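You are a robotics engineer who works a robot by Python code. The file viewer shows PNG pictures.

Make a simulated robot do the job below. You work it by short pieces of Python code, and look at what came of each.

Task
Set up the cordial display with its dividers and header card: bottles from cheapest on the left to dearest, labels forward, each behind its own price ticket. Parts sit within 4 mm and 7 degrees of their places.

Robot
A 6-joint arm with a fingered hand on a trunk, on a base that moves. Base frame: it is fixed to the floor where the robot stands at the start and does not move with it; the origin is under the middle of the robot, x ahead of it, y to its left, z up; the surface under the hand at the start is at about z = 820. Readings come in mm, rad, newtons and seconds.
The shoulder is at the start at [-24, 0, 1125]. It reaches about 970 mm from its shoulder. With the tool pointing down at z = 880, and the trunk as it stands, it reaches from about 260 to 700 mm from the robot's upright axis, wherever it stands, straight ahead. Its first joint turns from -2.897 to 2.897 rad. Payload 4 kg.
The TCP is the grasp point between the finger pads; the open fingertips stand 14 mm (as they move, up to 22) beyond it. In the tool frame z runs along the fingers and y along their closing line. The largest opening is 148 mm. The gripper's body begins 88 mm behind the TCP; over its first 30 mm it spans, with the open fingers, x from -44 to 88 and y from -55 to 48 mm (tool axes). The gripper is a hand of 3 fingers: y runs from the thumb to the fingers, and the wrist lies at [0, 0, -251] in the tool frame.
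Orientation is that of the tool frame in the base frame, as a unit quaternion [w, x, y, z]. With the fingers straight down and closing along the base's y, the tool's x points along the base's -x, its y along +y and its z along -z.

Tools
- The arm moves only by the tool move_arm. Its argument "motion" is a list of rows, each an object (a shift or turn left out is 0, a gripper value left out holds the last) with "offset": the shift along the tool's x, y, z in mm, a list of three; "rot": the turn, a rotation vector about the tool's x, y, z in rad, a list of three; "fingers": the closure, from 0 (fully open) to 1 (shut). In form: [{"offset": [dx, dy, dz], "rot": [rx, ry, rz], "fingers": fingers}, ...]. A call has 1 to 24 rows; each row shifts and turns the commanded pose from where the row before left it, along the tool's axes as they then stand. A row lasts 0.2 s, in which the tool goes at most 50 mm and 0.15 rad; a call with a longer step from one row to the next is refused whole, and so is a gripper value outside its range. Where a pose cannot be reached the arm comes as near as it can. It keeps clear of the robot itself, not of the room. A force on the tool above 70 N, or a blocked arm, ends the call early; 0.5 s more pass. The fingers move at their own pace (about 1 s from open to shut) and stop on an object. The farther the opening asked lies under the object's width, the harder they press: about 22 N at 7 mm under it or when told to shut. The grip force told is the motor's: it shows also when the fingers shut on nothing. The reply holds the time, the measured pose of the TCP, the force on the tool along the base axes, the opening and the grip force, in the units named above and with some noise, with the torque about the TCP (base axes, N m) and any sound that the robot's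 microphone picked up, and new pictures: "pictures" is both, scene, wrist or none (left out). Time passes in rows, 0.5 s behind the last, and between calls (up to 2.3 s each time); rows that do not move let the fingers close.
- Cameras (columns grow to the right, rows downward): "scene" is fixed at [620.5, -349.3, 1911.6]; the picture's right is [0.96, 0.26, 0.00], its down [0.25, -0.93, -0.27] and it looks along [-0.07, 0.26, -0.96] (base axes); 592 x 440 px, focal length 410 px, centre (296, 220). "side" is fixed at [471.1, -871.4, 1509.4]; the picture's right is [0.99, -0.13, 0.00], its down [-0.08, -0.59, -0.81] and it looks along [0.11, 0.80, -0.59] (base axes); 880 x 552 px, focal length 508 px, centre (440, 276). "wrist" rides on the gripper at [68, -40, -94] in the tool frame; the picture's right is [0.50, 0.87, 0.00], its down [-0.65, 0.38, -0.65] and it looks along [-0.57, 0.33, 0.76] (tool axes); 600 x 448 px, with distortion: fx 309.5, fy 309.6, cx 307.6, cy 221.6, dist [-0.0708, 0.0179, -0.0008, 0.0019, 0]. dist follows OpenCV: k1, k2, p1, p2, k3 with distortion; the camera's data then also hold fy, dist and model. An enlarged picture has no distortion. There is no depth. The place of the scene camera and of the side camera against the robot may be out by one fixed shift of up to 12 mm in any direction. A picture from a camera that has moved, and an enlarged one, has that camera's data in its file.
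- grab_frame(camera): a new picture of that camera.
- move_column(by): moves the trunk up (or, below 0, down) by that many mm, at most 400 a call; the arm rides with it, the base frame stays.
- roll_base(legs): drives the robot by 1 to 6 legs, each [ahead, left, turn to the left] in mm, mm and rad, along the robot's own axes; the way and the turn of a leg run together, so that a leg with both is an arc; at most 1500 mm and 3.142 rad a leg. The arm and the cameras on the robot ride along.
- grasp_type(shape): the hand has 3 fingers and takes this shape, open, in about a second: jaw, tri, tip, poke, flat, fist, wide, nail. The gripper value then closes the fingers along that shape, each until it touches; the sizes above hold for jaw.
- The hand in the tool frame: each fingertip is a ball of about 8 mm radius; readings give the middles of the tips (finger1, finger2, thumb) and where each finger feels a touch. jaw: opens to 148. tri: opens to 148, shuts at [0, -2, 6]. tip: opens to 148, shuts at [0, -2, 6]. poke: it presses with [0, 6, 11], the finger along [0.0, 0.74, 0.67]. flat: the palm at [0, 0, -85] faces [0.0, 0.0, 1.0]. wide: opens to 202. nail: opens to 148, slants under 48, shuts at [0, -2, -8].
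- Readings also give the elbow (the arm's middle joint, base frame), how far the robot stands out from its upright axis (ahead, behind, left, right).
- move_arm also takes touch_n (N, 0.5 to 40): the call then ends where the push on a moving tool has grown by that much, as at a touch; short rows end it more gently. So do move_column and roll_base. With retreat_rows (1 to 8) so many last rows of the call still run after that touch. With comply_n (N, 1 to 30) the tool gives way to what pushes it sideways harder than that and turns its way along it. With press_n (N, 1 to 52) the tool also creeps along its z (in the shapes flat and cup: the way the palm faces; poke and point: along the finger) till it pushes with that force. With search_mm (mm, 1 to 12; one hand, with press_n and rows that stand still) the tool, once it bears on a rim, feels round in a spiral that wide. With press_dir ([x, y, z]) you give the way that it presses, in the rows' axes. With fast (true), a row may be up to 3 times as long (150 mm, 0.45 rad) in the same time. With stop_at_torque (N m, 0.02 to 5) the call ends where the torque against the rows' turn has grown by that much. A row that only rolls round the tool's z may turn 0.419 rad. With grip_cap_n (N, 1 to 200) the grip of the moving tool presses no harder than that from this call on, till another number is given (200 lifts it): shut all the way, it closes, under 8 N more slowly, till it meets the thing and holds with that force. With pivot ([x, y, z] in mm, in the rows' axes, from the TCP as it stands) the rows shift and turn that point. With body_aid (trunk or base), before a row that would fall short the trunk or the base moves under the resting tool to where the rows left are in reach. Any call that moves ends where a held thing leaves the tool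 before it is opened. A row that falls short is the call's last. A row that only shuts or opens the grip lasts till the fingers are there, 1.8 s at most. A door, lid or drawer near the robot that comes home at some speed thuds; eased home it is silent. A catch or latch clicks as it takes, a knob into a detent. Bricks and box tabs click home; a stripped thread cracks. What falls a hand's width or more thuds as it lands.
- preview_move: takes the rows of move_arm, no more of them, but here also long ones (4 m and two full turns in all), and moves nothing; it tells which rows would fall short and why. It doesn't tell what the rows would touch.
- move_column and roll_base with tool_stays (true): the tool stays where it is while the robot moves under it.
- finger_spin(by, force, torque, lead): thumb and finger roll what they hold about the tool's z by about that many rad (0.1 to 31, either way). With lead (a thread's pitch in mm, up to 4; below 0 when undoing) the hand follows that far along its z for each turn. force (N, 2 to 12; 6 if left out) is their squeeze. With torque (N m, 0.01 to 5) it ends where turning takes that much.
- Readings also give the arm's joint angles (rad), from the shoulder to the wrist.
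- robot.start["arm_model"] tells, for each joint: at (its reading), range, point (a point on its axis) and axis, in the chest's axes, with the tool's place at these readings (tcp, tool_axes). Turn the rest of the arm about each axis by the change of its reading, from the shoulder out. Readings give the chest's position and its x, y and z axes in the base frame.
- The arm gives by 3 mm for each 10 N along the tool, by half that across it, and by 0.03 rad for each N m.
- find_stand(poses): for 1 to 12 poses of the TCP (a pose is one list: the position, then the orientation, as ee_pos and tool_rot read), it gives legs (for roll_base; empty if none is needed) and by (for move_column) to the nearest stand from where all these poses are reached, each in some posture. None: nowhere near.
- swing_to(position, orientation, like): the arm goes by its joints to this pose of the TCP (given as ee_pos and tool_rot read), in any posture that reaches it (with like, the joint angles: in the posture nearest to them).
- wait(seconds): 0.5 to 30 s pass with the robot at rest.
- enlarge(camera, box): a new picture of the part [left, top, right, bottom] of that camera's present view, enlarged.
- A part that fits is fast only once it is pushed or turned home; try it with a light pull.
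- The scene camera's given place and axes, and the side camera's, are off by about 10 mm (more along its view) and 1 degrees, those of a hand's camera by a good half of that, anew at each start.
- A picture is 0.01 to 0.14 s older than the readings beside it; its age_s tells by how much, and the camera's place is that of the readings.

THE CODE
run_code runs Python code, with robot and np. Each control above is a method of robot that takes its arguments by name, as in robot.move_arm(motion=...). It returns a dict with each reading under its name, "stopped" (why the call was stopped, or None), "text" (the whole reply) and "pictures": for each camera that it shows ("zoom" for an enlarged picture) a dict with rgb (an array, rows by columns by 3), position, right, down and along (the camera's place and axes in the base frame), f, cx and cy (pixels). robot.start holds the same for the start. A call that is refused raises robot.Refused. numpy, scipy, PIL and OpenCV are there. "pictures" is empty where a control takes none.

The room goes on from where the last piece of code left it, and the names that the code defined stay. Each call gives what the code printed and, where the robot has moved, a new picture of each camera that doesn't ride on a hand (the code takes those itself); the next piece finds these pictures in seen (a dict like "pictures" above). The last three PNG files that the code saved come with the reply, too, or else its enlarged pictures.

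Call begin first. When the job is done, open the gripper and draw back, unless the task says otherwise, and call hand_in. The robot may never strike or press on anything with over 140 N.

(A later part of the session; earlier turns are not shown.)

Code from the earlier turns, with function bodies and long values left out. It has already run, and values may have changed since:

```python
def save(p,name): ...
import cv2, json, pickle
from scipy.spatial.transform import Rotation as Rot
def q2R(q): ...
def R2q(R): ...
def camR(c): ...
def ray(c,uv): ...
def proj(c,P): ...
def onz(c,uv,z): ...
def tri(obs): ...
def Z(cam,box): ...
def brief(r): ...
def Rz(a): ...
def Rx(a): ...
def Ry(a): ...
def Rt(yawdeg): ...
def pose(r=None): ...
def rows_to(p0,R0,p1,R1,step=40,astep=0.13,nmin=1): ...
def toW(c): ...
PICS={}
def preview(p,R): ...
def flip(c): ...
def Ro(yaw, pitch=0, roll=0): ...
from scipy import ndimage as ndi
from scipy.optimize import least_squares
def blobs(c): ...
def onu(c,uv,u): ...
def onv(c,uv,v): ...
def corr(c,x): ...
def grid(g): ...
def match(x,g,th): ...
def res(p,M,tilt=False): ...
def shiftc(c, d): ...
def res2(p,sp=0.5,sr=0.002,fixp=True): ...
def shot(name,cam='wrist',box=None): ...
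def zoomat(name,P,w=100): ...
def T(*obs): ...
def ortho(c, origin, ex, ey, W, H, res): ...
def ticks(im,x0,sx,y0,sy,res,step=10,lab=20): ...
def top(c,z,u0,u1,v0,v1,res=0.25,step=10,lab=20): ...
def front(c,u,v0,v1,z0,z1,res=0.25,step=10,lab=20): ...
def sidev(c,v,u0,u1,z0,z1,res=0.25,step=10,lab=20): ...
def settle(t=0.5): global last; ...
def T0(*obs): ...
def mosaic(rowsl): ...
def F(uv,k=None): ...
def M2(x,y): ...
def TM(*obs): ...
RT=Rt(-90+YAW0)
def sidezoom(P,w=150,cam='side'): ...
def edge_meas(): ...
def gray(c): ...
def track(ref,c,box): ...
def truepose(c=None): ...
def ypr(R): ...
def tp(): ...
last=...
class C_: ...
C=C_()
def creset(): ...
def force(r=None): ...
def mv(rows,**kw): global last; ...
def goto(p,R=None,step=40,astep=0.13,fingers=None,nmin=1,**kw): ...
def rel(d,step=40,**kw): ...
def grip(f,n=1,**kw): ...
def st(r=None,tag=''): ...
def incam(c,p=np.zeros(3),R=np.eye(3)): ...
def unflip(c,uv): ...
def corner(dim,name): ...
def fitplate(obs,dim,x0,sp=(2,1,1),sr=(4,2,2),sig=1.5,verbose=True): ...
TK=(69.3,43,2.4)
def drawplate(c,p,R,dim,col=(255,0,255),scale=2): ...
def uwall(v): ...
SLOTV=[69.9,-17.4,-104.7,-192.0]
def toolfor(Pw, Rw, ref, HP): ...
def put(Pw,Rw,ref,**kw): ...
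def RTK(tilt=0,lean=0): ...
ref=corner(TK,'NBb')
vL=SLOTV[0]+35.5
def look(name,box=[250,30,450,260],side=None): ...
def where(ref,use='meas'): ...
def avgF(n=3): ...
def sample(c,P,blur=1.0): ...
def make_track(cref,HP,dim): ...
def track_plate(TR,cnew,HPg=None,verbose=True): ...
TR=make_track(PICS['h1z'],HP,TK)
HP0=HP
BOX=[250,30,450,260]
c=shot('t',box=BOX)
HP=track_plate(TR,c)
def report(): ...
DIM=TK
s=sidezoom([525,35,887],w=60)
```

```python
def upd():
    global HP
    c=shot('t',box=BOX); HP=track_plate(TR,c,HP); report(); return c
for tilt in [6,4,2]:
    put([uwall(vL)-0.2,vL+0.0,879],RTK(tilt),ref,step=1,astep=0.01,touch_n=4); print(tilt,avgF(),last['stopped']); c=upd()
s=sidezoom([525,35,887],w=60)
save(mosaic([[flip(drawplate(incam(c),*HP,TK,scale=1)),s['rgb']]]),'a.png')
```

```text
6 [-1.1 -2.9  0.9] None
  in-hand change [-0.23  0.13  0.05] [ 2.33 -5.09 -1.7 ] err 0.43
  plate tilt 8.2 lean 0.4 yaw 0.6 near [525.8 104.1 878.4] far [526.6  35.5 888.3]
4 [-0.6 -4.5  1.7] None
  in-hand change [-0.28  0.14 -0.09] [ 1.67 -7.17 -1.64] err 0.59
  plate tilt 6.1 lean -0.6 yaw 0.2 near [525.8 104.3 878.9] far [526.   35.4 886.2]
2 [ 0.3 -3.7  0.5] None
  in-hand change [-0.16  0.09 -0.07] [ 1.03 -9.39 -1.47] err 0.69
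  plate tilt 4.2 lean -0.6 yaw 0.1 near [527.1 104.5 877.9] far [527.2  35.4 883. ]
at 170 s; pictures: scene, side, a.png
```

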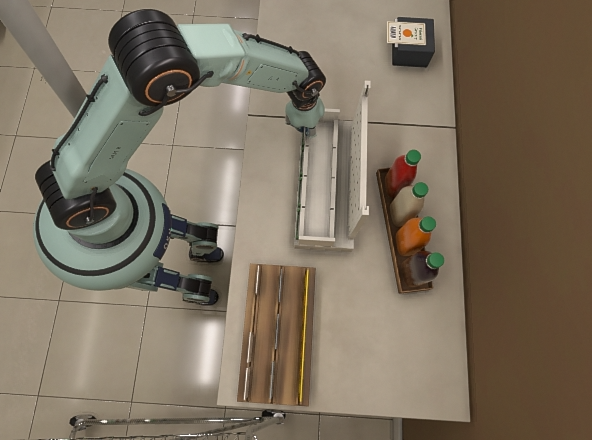

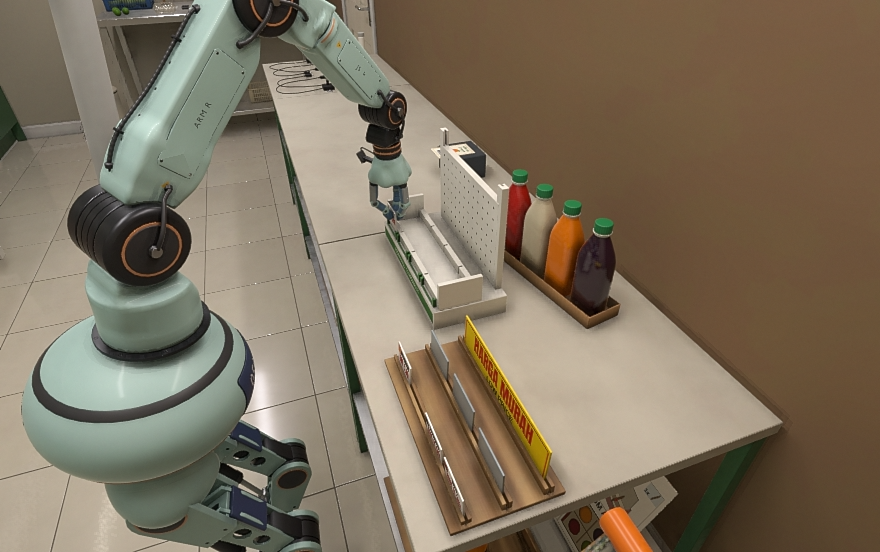

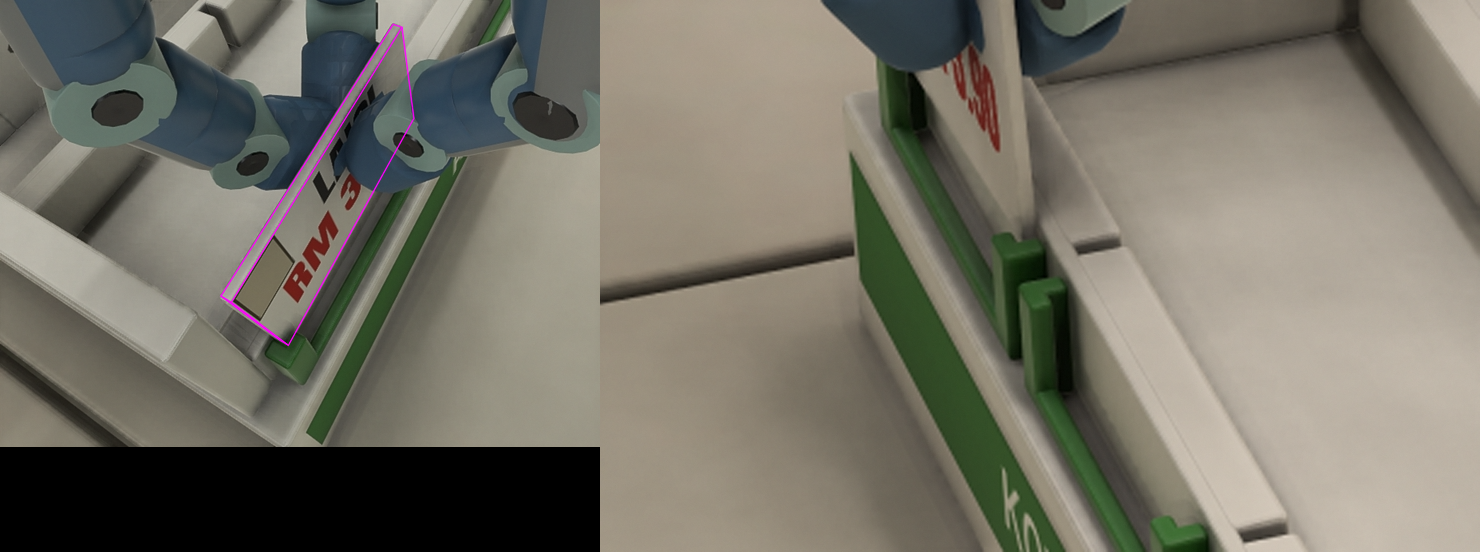

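```python
for tilt,z in [(2,876),(0.5,873),(0,869.5)]:
    put([uwall(vL)-0.6,vL-1.7,z],RTK(tilt),ref,step=1,astep=0.01,touch_n=4); print(tilt,avgF(),last['stopped']); c=upd()
put([uwall(vL)-0.6,vL-1.7,865.5],RTK(0),ref,step=1,astep=0.01,touch_n=3); print(avgF(),last['stopped']); c=upd(); st()
s=sidezoom([525,60,897],w=100)
save(mosaic([[flip(drawplate(incam(c),*HP,TK,scale=1)),s['rgb']]]),'a.png')
```

```text
2 [-0.2 -4.2  0.8] None
  in-hand change [-0.26  0.09 -0.14] [ 0.22 -7.53 -0.94] err 0.65
  plate tilt 0.1 lean -0.8 yaw -0.2 near [524.5 104.1 878.4] far [524.3  34.8 878.5]
0.5 [-0.1 -1.5 -0. ] None
  in-hand change [-0.11  0.05 -0.11] [-0.38 -6.53 -0.63] err 0.75
  plate tilt -0.5 lean -0.6 yaw 0.0 near [525.5 105.5 873.8] far [525.6  36.2 873.3]
0 [ 0.1 -1.7  0.2] None
  in-hand change [-0.12  0.03 -0.25] [-0.58 -5.58 -0.54] err 0.92
  plate tilt -1.0 lean -0.2 yaw 0.3 near [526.2 103.9 869.5] far [526.6  34.6 868.3]
[-0.  -0.9 -0.1] None
  in-hand change [-0.13  0.03 -0.39] [-0.96 -4.95 -0.5 ] err 1.24
  plate tilt -0.6 lean -0.4 yaw 0.3 near [525.7 104.5 865.9] far [526.1  35.3 865.2]
 p [525.7  58.8 903.6] cmd [526.   58.3 903.8] ypr [-90.4  -0.5   4.6] F [-0.  -0.9 -0.1] M [-0.02 -0.02  0.02] gap 2.7 g 21.7
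at 178 s; pictures: scene, side, a.png
```

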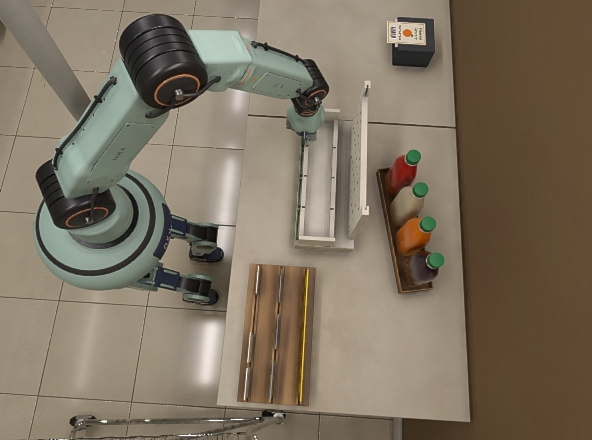

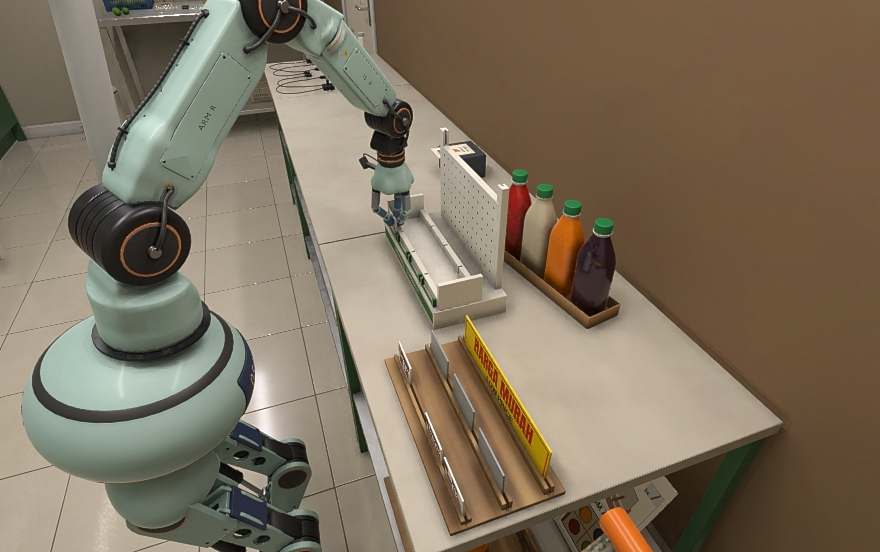

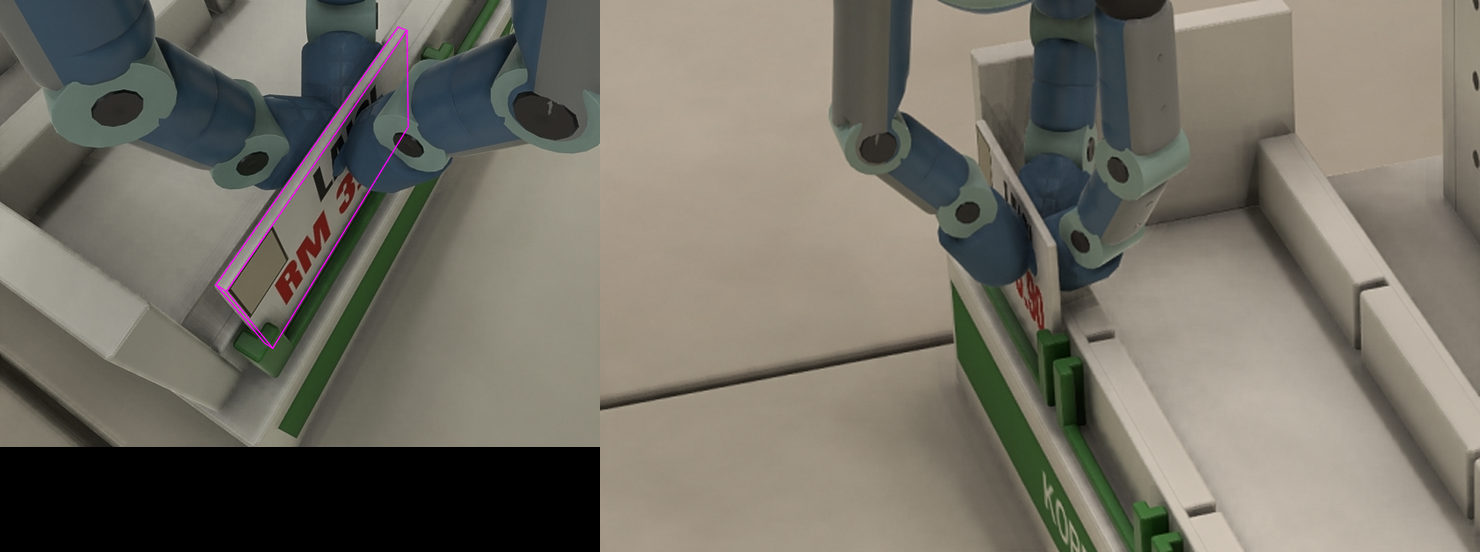

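```python
def seat(maxd=5,th=2.0,step=1.2):
    F0=avgF()
    for i in range(int(maxd/step)):
        rel([0,0,-step]); Fn=avgF(); print('   seat',where(np.zeros(3)),Fn)
        if Fn[2]-F0[2]>th: return True
    return False
seat(); c=upd()
grip(0.86,3); st()
rel([0,0,25],step=5,touch_n=4); st()
rel([0,0,30],step=20,fingers=0.75)
look('i4',box=[250,60,450,260],side=[525,70,895])
```

```text
seat [524.3  71.5 865. ] [-0.1 -1.6  2.2]
   seat [524.4  71.4 864.9] [-0.1 -0.7  4.4]
  in-hand change [-0.07  0.04 -0.71] [-0.96 -6.15 -0.5 ] err 1.36
  plate tilt 0.6 lean -0.4 yaw 0.3 near [525.4 105.4 864.7] far [525.8  36.1 865.4]
 p [525.4  60.3 903.2] cmd [526.   58.3 901.4] ypr [-90.4  -0.5   4.6] F [-0.1  0.   0.5] M [-0.01  0.    0.01] gap 21.4 g 0.1 
 p [525.   59.8 926.5] cmd [525.9  58.4 926.4] ypr [-90.4  -0.5   4.6] F [-0.3  1.2 -0.8] M [ 0.01 -0.    0.01] gap 21.3 g 0.1
at 185 s; pictures: scene, side, a.png
```

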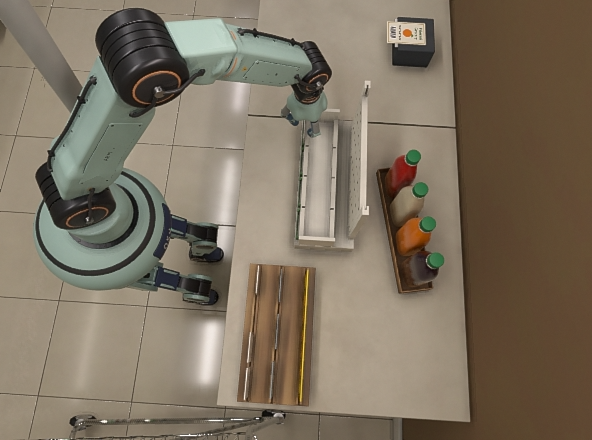

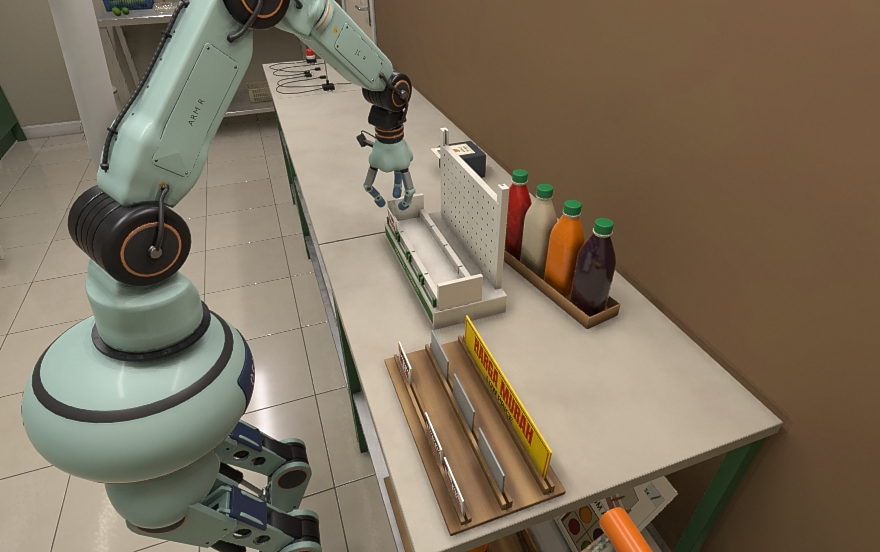

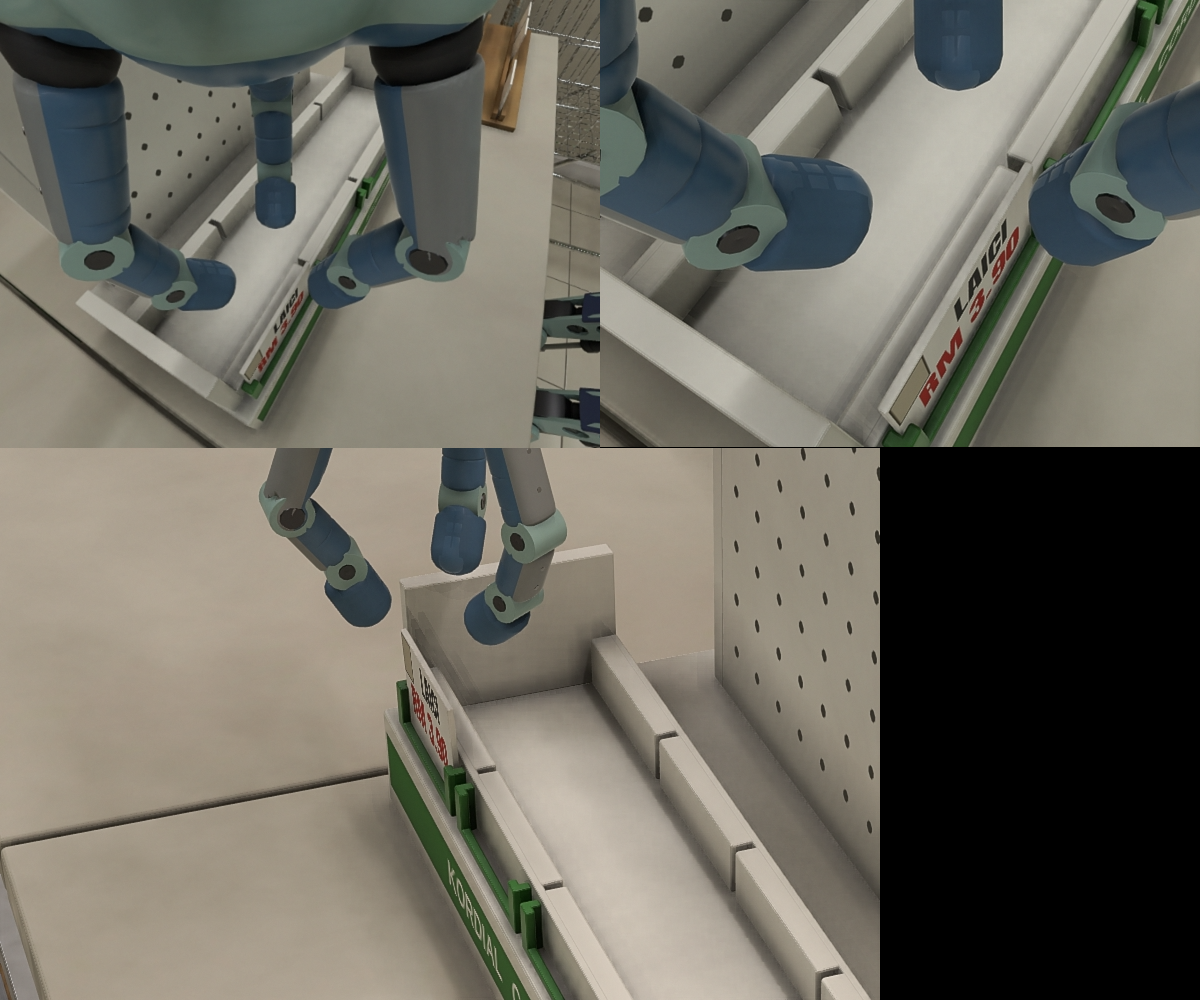

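```python
def pick_plate(u,v,z,lift1=16,lift2=50,R=None,f0=0.75):
    R=RT if R is None else R
    goto([u,v,z+80],R,fingers=f0); goto([u,v,z+50],R); goto([u,v,z+30],R); goto([u,v,z+16],R,step=8); goto([u,v,z],R,step=6,touch_n=4); st(tag='at')
    if last['stopped']: return False
    grip(0.85); grip(1.0,3); st(tag='shut')
    if last['finger_gap']<1: return False
    rel([0,0,lift1],step=4); st(tag='up1'); rel([0,0,lift2],step=15); settle(); st(tag='up2')
    return True
goto([500,0,990],RT); goto([470,-300,990],RT)
pick_plate(431.5,-589.5-10,868.5)
c=shot('h2z',box=BOX)
HPg=(np.array([10,-2,38.5]),np.eye(3))
save(mosaic([[flip(c),flip(drawplate(incam(c),*HPg,TK,scale=1))]]),'a.png')
```

```text
at p [ 432.8 -598.5  867. ] cmd [ 431.7 -599.3  868.3] ypr [-89.6  -0.    0. ] F [ 0.3 -0.3 -0.1] M [0.01 0.05 0.  ] gap 36.9 g 0.1 
shut p [ 432.7 -598.5  867.1] cmd [ 431.7 -599.3  868.3] ypr [-89.6  -0.    0. ] F [-0.2 -0.2  0.3] M [0.   0.01 0.01] gap 3.2 g 22.0 
up1 p [ 432.  -598.   884.5] cmd [ 431.7 -599.2  884.3] ypr [-89.6  -0.   -0. ] F [0.2 0.6 0.5] M [0.   0.02 0.02] gap 2.9 g 22.5 
up2 p [ 431.6 -597.3  934.7] cmd [ 431.7 -598.9  934.4] ypr [-89.6  -0.   -0. ] F [-0.3  0.2  0.2] M [ 0.    0.01 -0.04] gap 2.9 g 21.7
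at 199 s; pictures: scene, side, a.png
```

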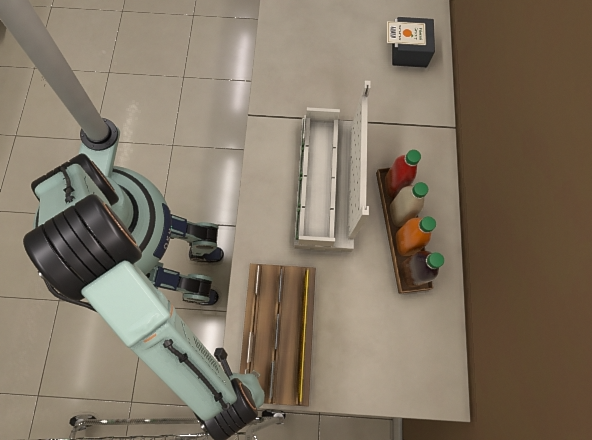

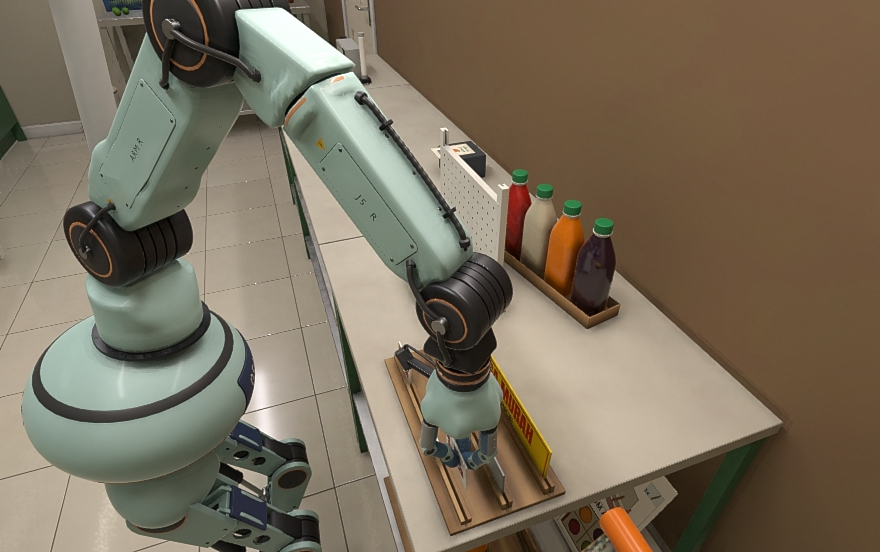

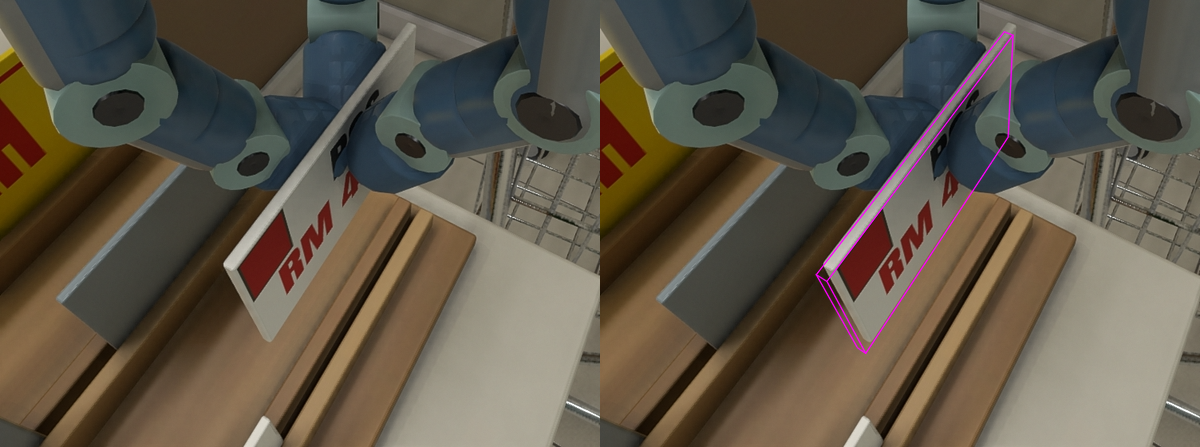

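```python
def init_plate(name,pts,x0,dim):
    global HP,TR,DIM,HP0
    DIM=dim
    HP=fitplate([(name,k,uv) for k,uv in pts.items()],dim,np.array(x0,float),sp=(2,3,1.2),sr=(5,1.5,0.6)); HP0=HP
    TR=make_track(PICS[name],HP,dim)
def tilt_now():
    return -np.degrees(Rot.from_matrix(C.R@HP[1]@Rt(-90).T).as_rotvec()[0])
def insert_ticket(i,t0=5):
    global HP
    vL=SLOTV[i]+35.5; uw=uwall(vL); ref=corner(TK,'NBb')
    goto([C.p[0]+10,C.p[1],1000]); goto([480,min(C.p[1]+200,-200),1000])
    put([uw-3.5,vL-9,950],RTK(t0),ref); put([uw-3.5,vL-9,925],RTK(t0),ref); put([uw-3.5,vL-9,905],RTK(t0),ref,step=10); put([uw-3.5,vL-9,893],RTK(t0),ref,step=6); upd()
    put([uw-3.5,vL-9,881],RTK(t0),ref,step=2,touch_n=2.5); print('A',avgF())
    if last['stopped']: return False
    for du in [-1,1.0]:
        put([uw+du,vL-9,881],RTK(t0),ref,step=1); print('B',where(ref),avgF())
    for dv in [-5,-2.2,-0.4]:
        put([uw+1.0,vL+dv,880.8],RTK(t0),ref,step=1,touch_n=4); print('C',dv,where(ref),avgF())
        if last['stopped']: return False
    upd()
    for tilt,z in [(3,880),(0.5,879)]:
        put([uw-0.1,vL-0.7,z],RTK(tilt),ref,step=1,astep=0.01,touch_n=4); Fn=avgF(); print('D',tilt,Fn); upd()
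        if Fn[2]>3: return False
    if tilt_now()>3.2: return False
    for z in [875,870]:
        put([uw-0.6,vL-1.2,z],RTK(0),ref,step=1,astep=0.01,touch_n=4); Fn=avgF(); print('E',z,Fn); upd()
        if Fn[2]>3 or abs(tilt_now())>3: return False
    put([uw-0.6,vL-1.2,866],RTK(0),ref,step=1,astep=0.01,touch_n=3); print('F',avgF())
    return True
def release_plate(f=0.86):
    grip(f,3); st()
    rel([0,0,25],step=5,touch_n=4); st()
    rel([0,0,30],step=20,fingers=0.75)
init_plate('h2z',dict(NTf=(235,272),NTb=(223,264),NBf=(271,342),FTf=(416,27),FTb=(407,23)),[8.5,-2,38.3,0,0,0],TK)
ok=insert_ticket(1); print(ok)
c=shot('t',box=BOX); s=sidezoom([525,SLOTV[1]-10,897],w=100)
save(mosaic([[flip(drawplate(incam(c),*HP,TK,scale=1)),s['rgb']]]),'a.png')
```

```text
pos [ 7.48 -1.61 38.01] rot [-0.49 -0.67 -0.21] sd [0.37 0.41 0.51] [0.56 0.4  0.29] res [ 0.8  0.8 -0.6 -0.6  0.1 -0.1  0.   0.1 -0.2 -0.4]
  in-hand change [ 0.  0. -0.] [0. 0. 0.] err 0.5
  plate tilt 5.0 lean -0.0 yaw 0.3 near [523.8  10.4 891.8] far [524.3 -58.6 897.9]
A [ 0.1  0.2 -0.3]
B [526.5  10.9 881.1] [-0.2 -0.  -0.2]
B [527.5   9.6 880.2] [-1.1  0.5 -0.4]
C -5 [528.3  13.8 880.6] [-1.  -0.7  0.1]
C -2.2 [527.7  15.3 880.1] [-0.8  0.  -0.3]
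C -0.4 [528.3  16.8 879.1] [-1.1 -1.4  0.4]
  in-hand change [ 0.  0. -0.] [0. 0. 0.] err 1.31
  plate tilt 5.0 lean -0.0 yaw 0.3 near [528.3  16.8 879.1] far [528.7 -52.2 885.2]
D 3 [-0.3 -0.4 -0. ]
  in-hand change [ 0.  0. -0.] [0. 0. 0.] err 1.06
  plate tilt 3.0 lean -0.0 yaw 0.4 near [527.7  17.9 879.3] far [528.1 -51.3 882.9]
D 0.5 [-0.4 -0.6  0.2]
  in-hand change [ 0.  0. -0.] [0. 0. 0.] err 1.12
  plate tilt 0.5 lean 0.0 yaw 0.3 near [527.6  17.2 879.5] far [528.  -52.1 880.1]
E 875 [-0.4 -0.2  0.3]
  in-hand change [ 0.  0. -0.] [0. 0. 0.] err 1.25
  plate tilt 0.0 lean 0.0 yaw 0.4 near [527.3  16.8 874.6] far [527.8 -52.5 874.6]
E 870 [ 0.1 -0.1 -0. ]
  in-hand change [ 0.  0. -0.] [0. 0. 0.] err 1.26
  plate tilt 0.0 lean 0.0 yaw 0.4 near [525.4  18.  869.6] far [525.9 -51.3 869.6]
F [ 0.1 -0.2 -0.3]
True
at 226 s; pictures: scene, side, a.png
```

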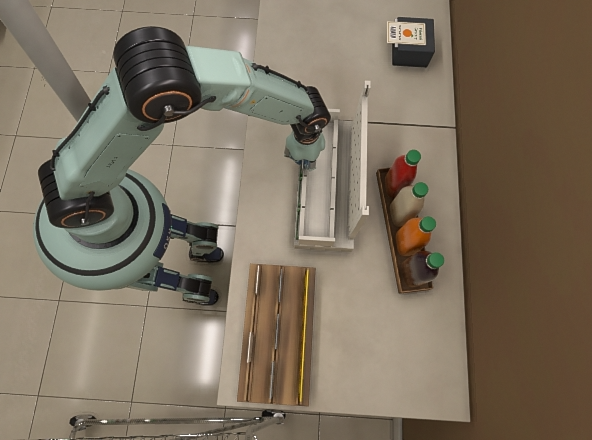

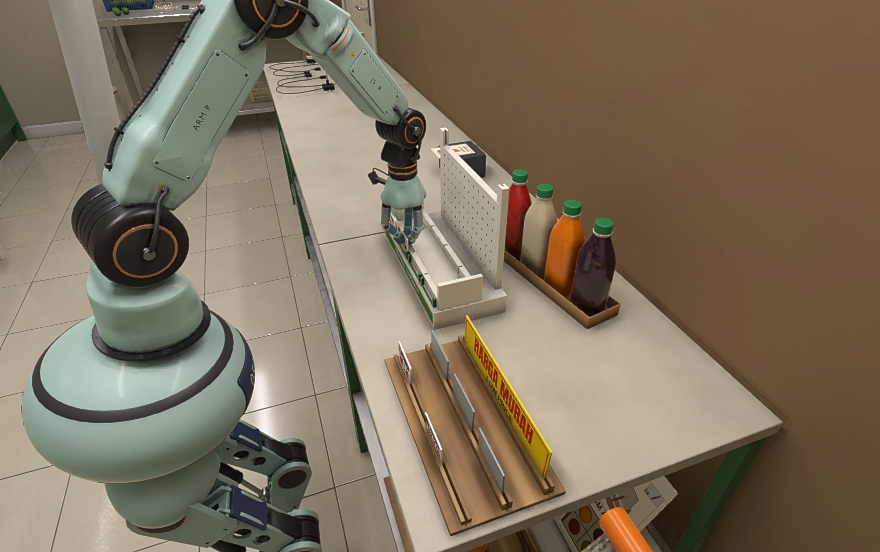

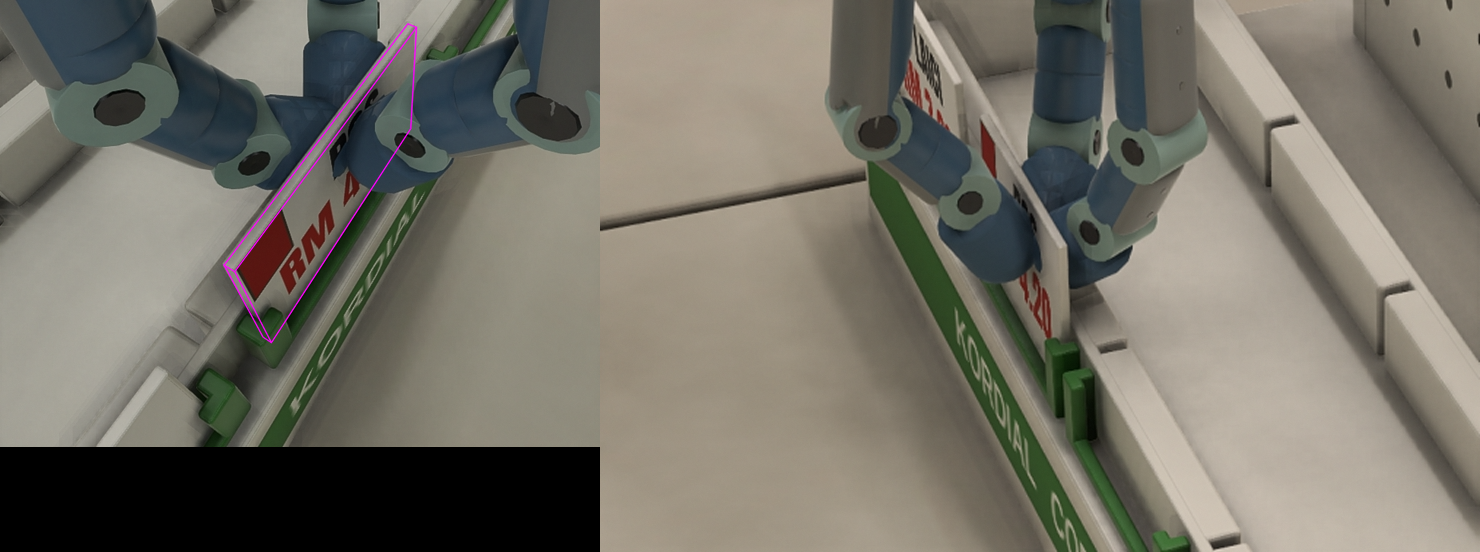

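```python
def track_plate(TR,cnew,HPg=None,verbose=True):
    c=incam(cnew); p0,R0=TR['HP']; P=TR['P']; piv=np.array([0,-2,6.])
    def pose_(x):
        Rd=Rot.from_rotvec(x[3:]).as_matrix(); return piv+Rd@(p0-piv)+x[:3],Rd@R0
    x=np.zeros(6)
    if HPg is not None:
        Rd=HPg[1]@R0.T; x[3:]=Rot.from_matrix(Rd).as_rotvec(); x[:3]=HPg[0]-piv-Rd@(p0-piv)
    for blur in [6,3,1.2]:
        I0=sample(TR['c'],p0+P@R0.T,blur); 
        im=cv2.GaussianBlur(c['rgb'].astype(np.float32),(0,0),blur)
        A=np.c_[np.ones(len(P)),P[:,0]/30,P[:,2]/30]; xs=x.copy()
        def f(dx):
            x=xs+dx
            p,R=pose_(x); uv=proj(c,p+P@R.T)
            I=np.stack([ndi.map_coordinates(im[...,k],[uv[:,1],uv[:,0]],order=1,mode='nearest') for k in range(3)],1)
            s0=I0.sum(1); gcoef=np.linalg.lstsq(A*s0[:,None],I.sum(1),rcond=None)[0]; g=A@gcoef
            return np.r_[((I-I0*g[:,None])/8).ravel(),x[:3]*np.array([4,12,4])]
        s=least_squares(f,np.zeros(6),loss='cauchy',x_scale=[1,1,1,.03,.03,.03],max_nfev=25,jac=lambda x:np.stack([(f(x+e)-f(x-e))/(2*e.sum()) for e in np.diag([.05,.05,.05,.001,.001,.001])],1)); x=xs+s.x
    if verbose: print('  in-hand change',x[:3].round(2),np.degrees(x[3:]).round(2),'err',np.median(np.abs(s.fun)).round(2))
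    return pose_(x)
seat(); upd(); release_plate()
s=sidezoom([525,SLOTV[1]+20,897],w=130)
goto([500,-60,990],RT); goto([470,-300,990],RT)
pick_plate(431.5,-508-10,868.5)
c=shot('h3z',box=BOX)
save(mosaic([[flip(c),s['rgb']]]),'a.png')
```

```text
seat [524.8 -18.1 865. ] [ 0.1 -0.1  2. ]
   seat [524.9 -18.2 864.8] [-0.1 -0.2  5. ]
  in-hand change [-0.16 -0.01 -1.26] [ 0.23 -0.78  0.28] err 1.27
  plate tilt 0.8 lean 0.2 yaw 0.1 near [526.   15.9 865.4] far [526.1 -53.4 866.4]
 p [526.9 -26.1 902.7] cmd [527.1 -25.7 901.5] ypr [-89.8   0.5   0.6] F [ 0.2 -0.1  0.6] M [ 0.02 -0.    0.01] gap 21.4 g 0.0 
 p [528.3 -24.4 925.9] cmd [527.2 -25.6 926.4] ypr [-89.8   0.5   0.6] F [-0.  -0.1  0.4] M [0.01 0.01 0.01] gap 21.4 g 0.0 
at p [ 430.1 -519.   868.4] cmd [ 431.3 -518.1  868.5] ypr [-89.6  -0.    0. ] F [-0.6  0.  -0.4] M [-0.01 -0.03 -0.02] gap 37.3 g 0.1 
shut p [ 429.8 -519.   868.3] cmd [ 431.3 -518.1  868.5] ypr [-89.6  -0.    0. ] F [-0.3 -0.1  0. ] M [-0.01  0.04 -0.02] gap 0.0 g 21.7
at 244 s; pictures: scene, side, a.png
```

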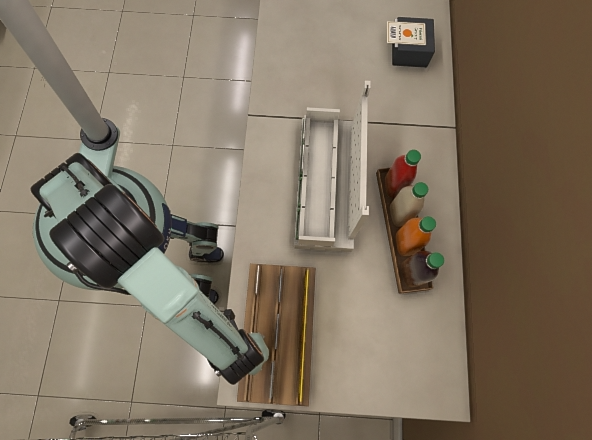

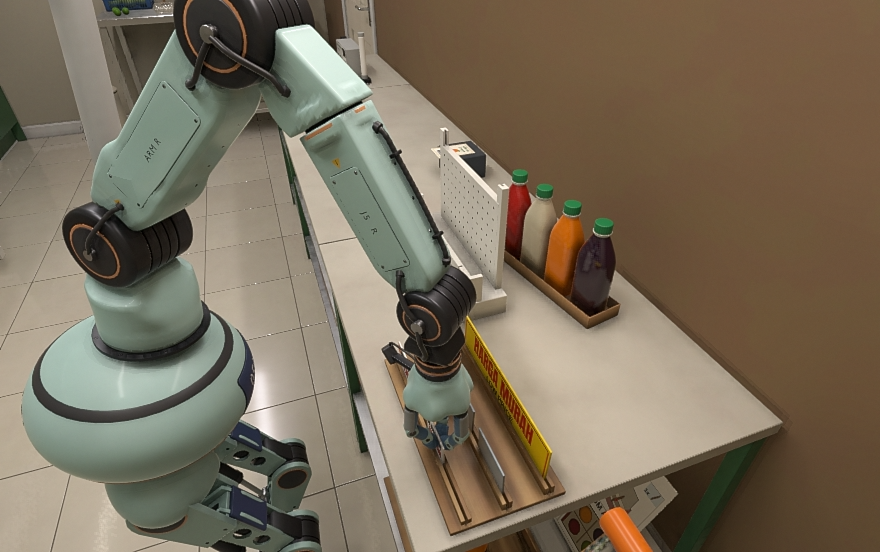

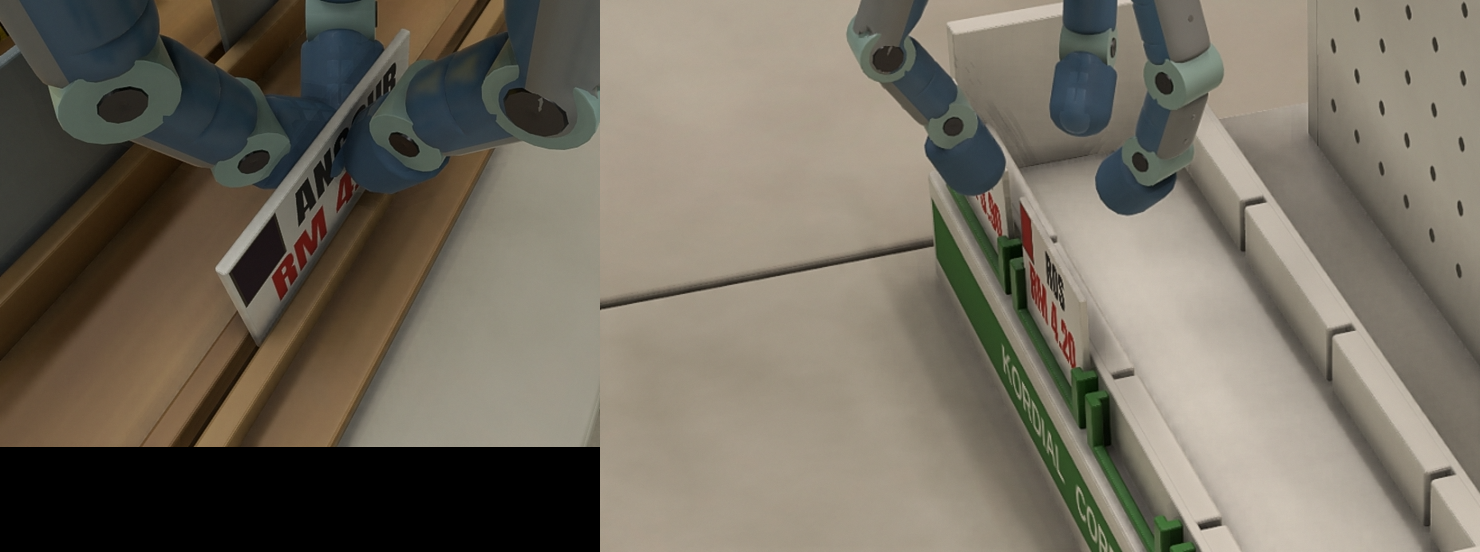

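```python
print(last['fingertips'],[l for l in last['text'].split('\n') if 'touch' in l])
rel([0,0,5],step=2.5); st(); a=shot('h3y',box=BOX)
d=np.abs(gray(a)-gray(PICS['h3z']))[170:260,260:360].mean(); print('diff',d)
if d<8:
    rel([0,0,12],step=4); st(); rel([0,0,50],step=15); settle(); st()
c=shot('h3z',box=BOX)
save(mosaic([[flip(c),flip(a)]]),'a.png')
```

```text
[[5.0, 3.8, 5.8], [-5.3, 4.3, 4.5], [-0.3, -8.1, 6.4]] ['touch: [[2.5, 2.0, 4.4], -, [-0.4, -3.2, 5.8]]']
 p [ 430.  -517.5  873.7] cmd [ 431.1 -518.1  873.5] ypr [-89.6  -0.    0. ] F [-1.8 -0.2 -0.8] M [-0.02  0.   -0.03] gap 0.0 g 22.1 
diff 8.725667
at 244 s; pictures: scene, side, a.png
```

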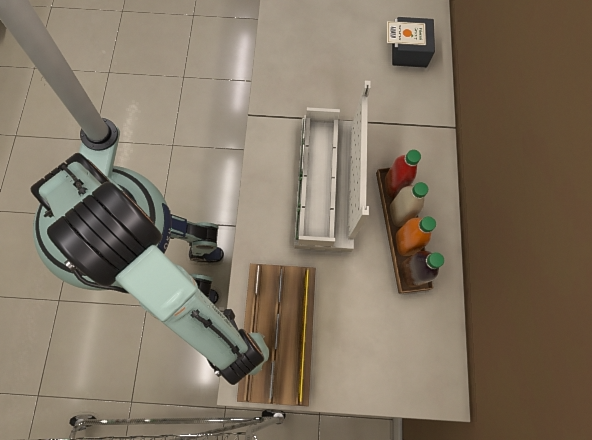

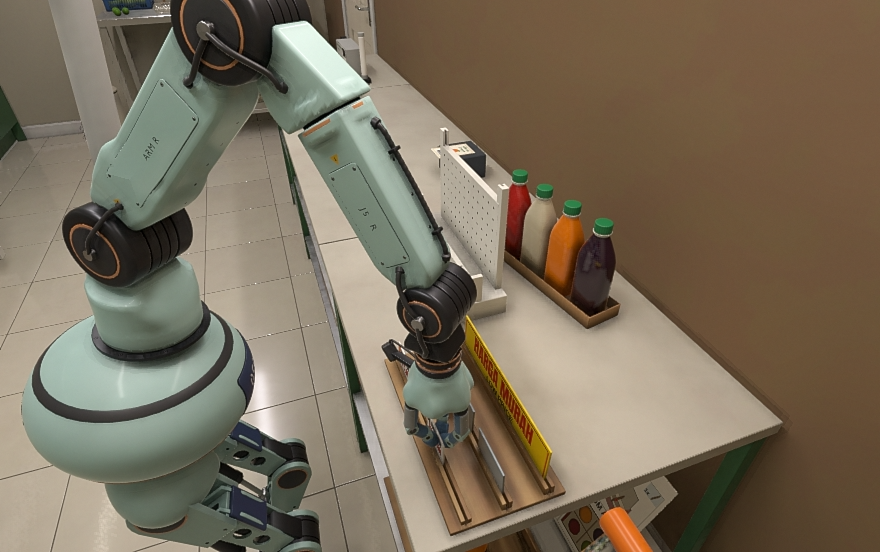

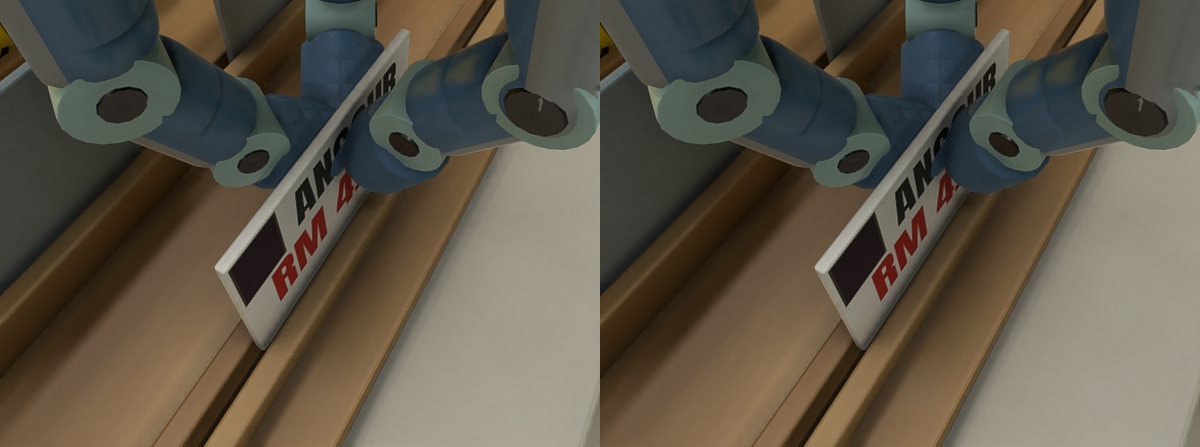

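```python
rel([0,0,12],step=4); st(); rel([0,0,50],step=15); settle(); st()
c=shot('h3z',box=BOX)
init_plate('h3y',dict(NTf=(226,275),NTb=(214,268),NBf=(263,350),FTf=(410,33),FTb=(401,29)),[10,-2,38.3,0,0,0],TK)
HP=track_plate(TR,c,HP); TR=make_track(c,HP,TK)
im0=flip(drawplate(incam(c),*HP,TK,scale=1))
ok=insert_ticket(2); print(ok)
c=shot('t',box=BOX); s=sidezoom([525,SLOTV[2]-10,897],w=100)
save(mosaic([[im0,flip(drawplate(incam(c),*HP,TK,scale=1))],[s['rgb']]]),'a.png')
```

```text
p [ 431.4 -517.1  885.3] cmd [ 431.2 -517.9  885.5] ypr [-89.6  -0.    0. ] F [-0.2 -0.8 -0.4] M [-0.02  0.01  0.02] gap 0.0 g 22.0 
 p [ 431.3 -518.3  935.1] cmd [ 431.2 -518.   935.5] ypr [-89.6  -0.    0.1] F [ 0.2 -0.2  0. ] M [-0.01  0.03 -0.05] gap 0.0 g 21.8 
pos [ 9.79 -1.14 38.5 ] rot [ 0.02  0.59 -0.22] sd [0.36 0.41 0.52] [0.56 0.39 0.29] res [ 0.8  0.2 -0.5 -0.3 -0.1  0.1 -0.   0.3 -0.3 -0.3]
  in-hand change [ 0.01  0.06 -0.02] [-1.55 -0.08 -0.34] err 0.7
  in-hand change [-0.1   0.05  0.09] [-0.56  0.12 -0.06] err 0.27
  plate tilt 4.9 lean -0.6 yaw 0.4 near [524.3 -77.5 892.5] far [ 524.8 -146.6  898.4]
A [ 0.1 -0.1  0.1]
B [526.2 -77.5 880.1] [ 0.2  0.2 -0.1]
B [527.5 -78.2 880.4] [-1.5  0.  -0.4]
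C -5 [527.8 -74.  880.1] [-0.7 -0.2  0.2]
C -2.2 [528.3 -70.6 880.8] [-0.8 -0.  -0. ]
C -0.4 [528.9 -69.8 880.6] [-1.1 -1.7  0.6]
  in-hand change [-0.21  0.05  0.11] [ 1.48 -1.58 -0.25] err 0.36
  plate tilt 6.7 lean 2.0 yaw 0.5 near [527.6 -70.9 879.4] far [ 528.3 -139.7  887.4]
D 3 [-1.  -0.9 -0.6]
  in-hand change [-0.15  0.07  0.14] [ 1.62 -2.78 -0.4 ] err 0.39
  plate tilt 4.2 lean 0.2 yaw 0.5 near [527.9 -71.1 877.5] far [ 528.5 -140.2  882.6]
D 0.5 [-1.3 -1.7  0.6]
  in-hand change [-0.23  0.08  0.09] [ 1.67 -3.35 -0.3 ] err 0.42
  plate tilt 1.1 lean 0.1 yaw 0.3 near [527.6 -70.6 879.4] far [ 527.9 -139.9  880.7]
E 875 [-1.  -1.8  0.3]
  in-hand change [-0.18  0.06  0.03] [ 1.33 -2.72 -0.27] err 0.61
  plate tilt -0.6 lean -0.4 yaw 0.3 near [527.3 -70.  875.8] far [ 527.7 -139.3  875. ]
E 870 [-0.1 -2.9  0.7]
  in-hand change [-0.32  0.09 -0.03] [ 0.75 -2.84 -0.3 ] err 0.84
  plate tilt 0.1 lean -0.6 yaw 0.4 near [527.3 -70.9 870.6] far [ 527.7 -140.2  870.7]
F [-0.4 -0.6  0.5]
True
at 275 s; pictures: scene, side, a.png
```

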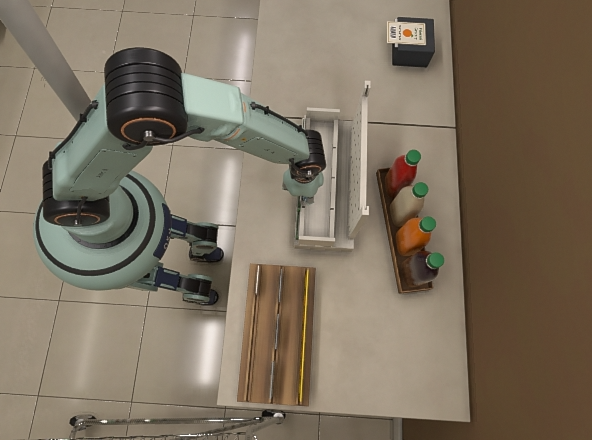

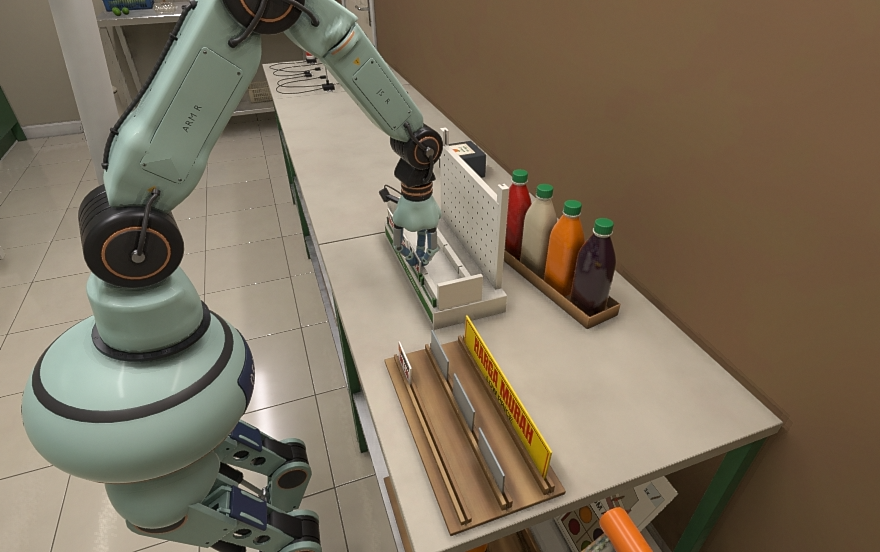

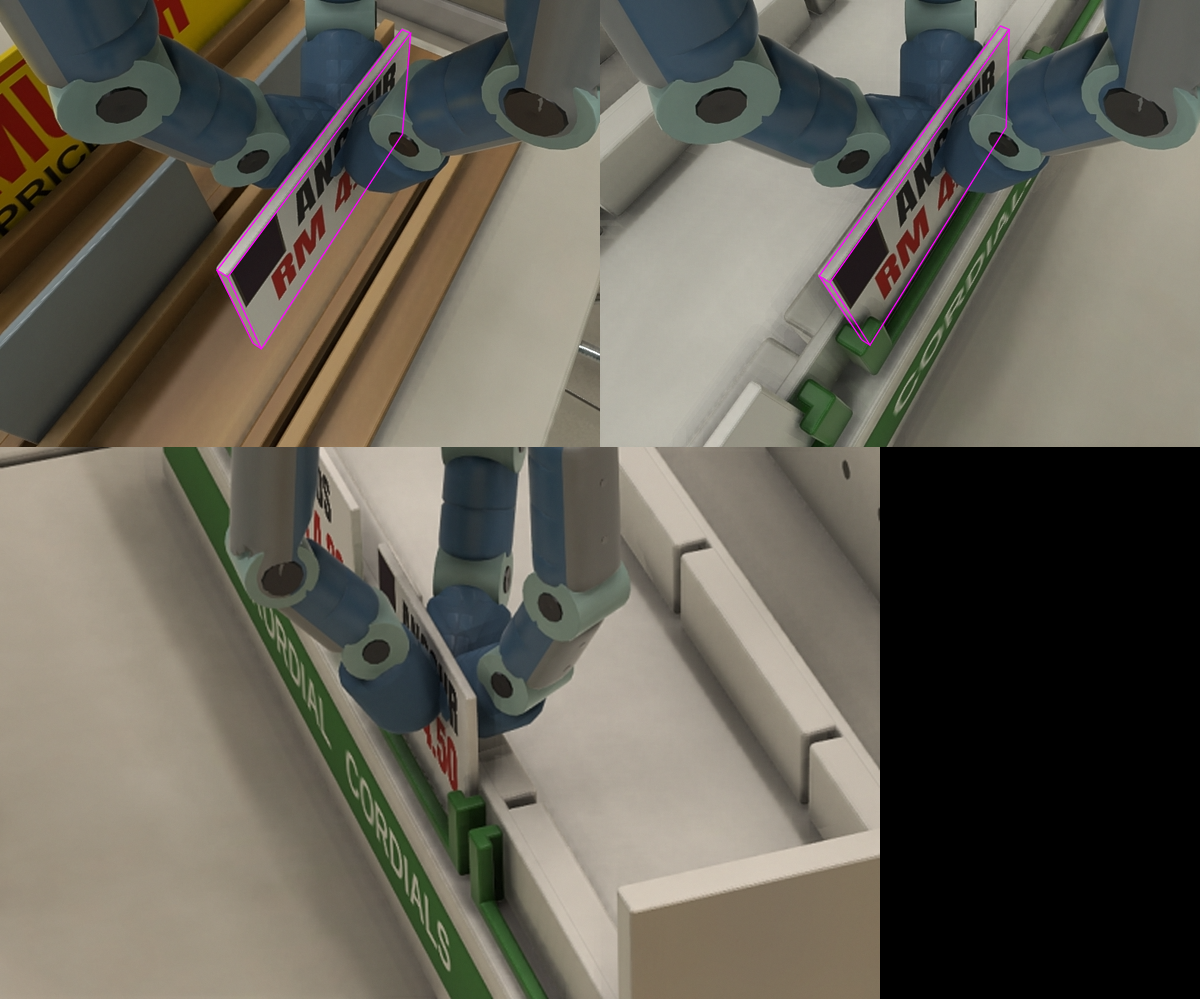

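```python
def pick_plate(u,v,z,lift1=16,lift2=50,R=None,f0=0.75):
    R=RT if R is None else R
    goto([u,v,z+80],R,fingers=f0); goto([u,v,z+50],R); goto([u,v,z+30],R); goto([u,v,z+16],R,step=8); goto([u,v,z],R,step=6,touch_n=4); st(tag='at')
    if last['stopped']: return False
    grip(0.85); grip(1.0,3); st(tag='shut'); print(last['fingertips'],[l for l in last['text'].split('\n') if 'touch' in l])
    if 'touch' not in last['text']: return False
    rel([0,0,lift1],step=4); st(tag='up1'); rel([0,0,lift2],step=15); settle(); st(tag='up2')
    return True
seat(); upd(); release_plate()
s=sidezoom([525,SLOTV[2]+20,897],w=130)
goto([500,-160,990],RT); goto([470,-300,990],RT)
pick_plate(431.5,-344.4+6,868.5)
BOX=[240,40,440,270]
c=shot('h4z',box=BOX)
save(mosaic([[flip(c),s['rgb']]]),'a.png')
```

```text
seat [ 524.6 -105.6  865.7] [-0.4 -2.   0.4]
   seat [ 524.5 -105.8  865.5] [-0.  -0.6  2.7]
  in-hand change [-0.26  0.21 -0.08] [ 0.13 -2.96 -0.19] err 1.24
  plate tilt 0.1 lean -0.6 yaw 0.3 near [526.1 -71.2 865.4] far [ 526.4 -140.5  865.6]
 p [ 527.6 -114.8  902.7] cmd [ 526.9 -114.5  902.2] ypr [-90.6   0.8   2.3] F [-0.  -0.4  1.1] M [-0.02 -0.01 -0.03] gap 21.3 g 0.0 
 p [ 527.9 -114.   927.3] cmd [ 527.  -114.4  927.2] ypr [-90.5   0.7   2.3] F [-0.7  0.9  0.8] M [-0.03 -0.    0.05] gap 21.3 g 0.0 
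at p [ 431.7 -338.4  868.3] cmd [ 431.5 -338.4  868.5] ypr [-89.6   0.    0. ] F [ 0.2 -0.2  0.1] M [ 0.02 -0.    0.02] gap 37.8 g 0.1 
shut p [ 430.2 -338.3  868.9] cmd [ 431.5 -338.4  868.5] ypr [-89.6   0.    0. ] F [-0.3 -0.1  0.3] M [0.03 0.09 0.  ] gap 2.0 g 22.1 
[[4.3, 5.3, 4.9], [-6.2, 4.3, 4.0], [-0.2, -8.3, 5.1]] ['touch: [[2.1, 2.3, 5.4], [-3.1, 2.6, 3.9], [-0.3, -3.1, 5.7]]']
up1 p [ 429.9 -338.   883.2] cmd [ 431.4 -338.4  884.4] ypr [-89.6   0.   -0. ] F [-0.   0.4  0.5] M [ 0.01 -0.04  0.  ] gap 1.9 g 21.6 
up2 p [ 432.9 -338.1  933.7] cmd [ 431.6 -338.3  934.3] ypr [-89.6   0.   -0. ] F [ 0.   0.2 -0.5] M [ 0.01 -0.    0.01] gap 1.9 g 21.8
at 294 s; pictures: scene, side, a.png
```

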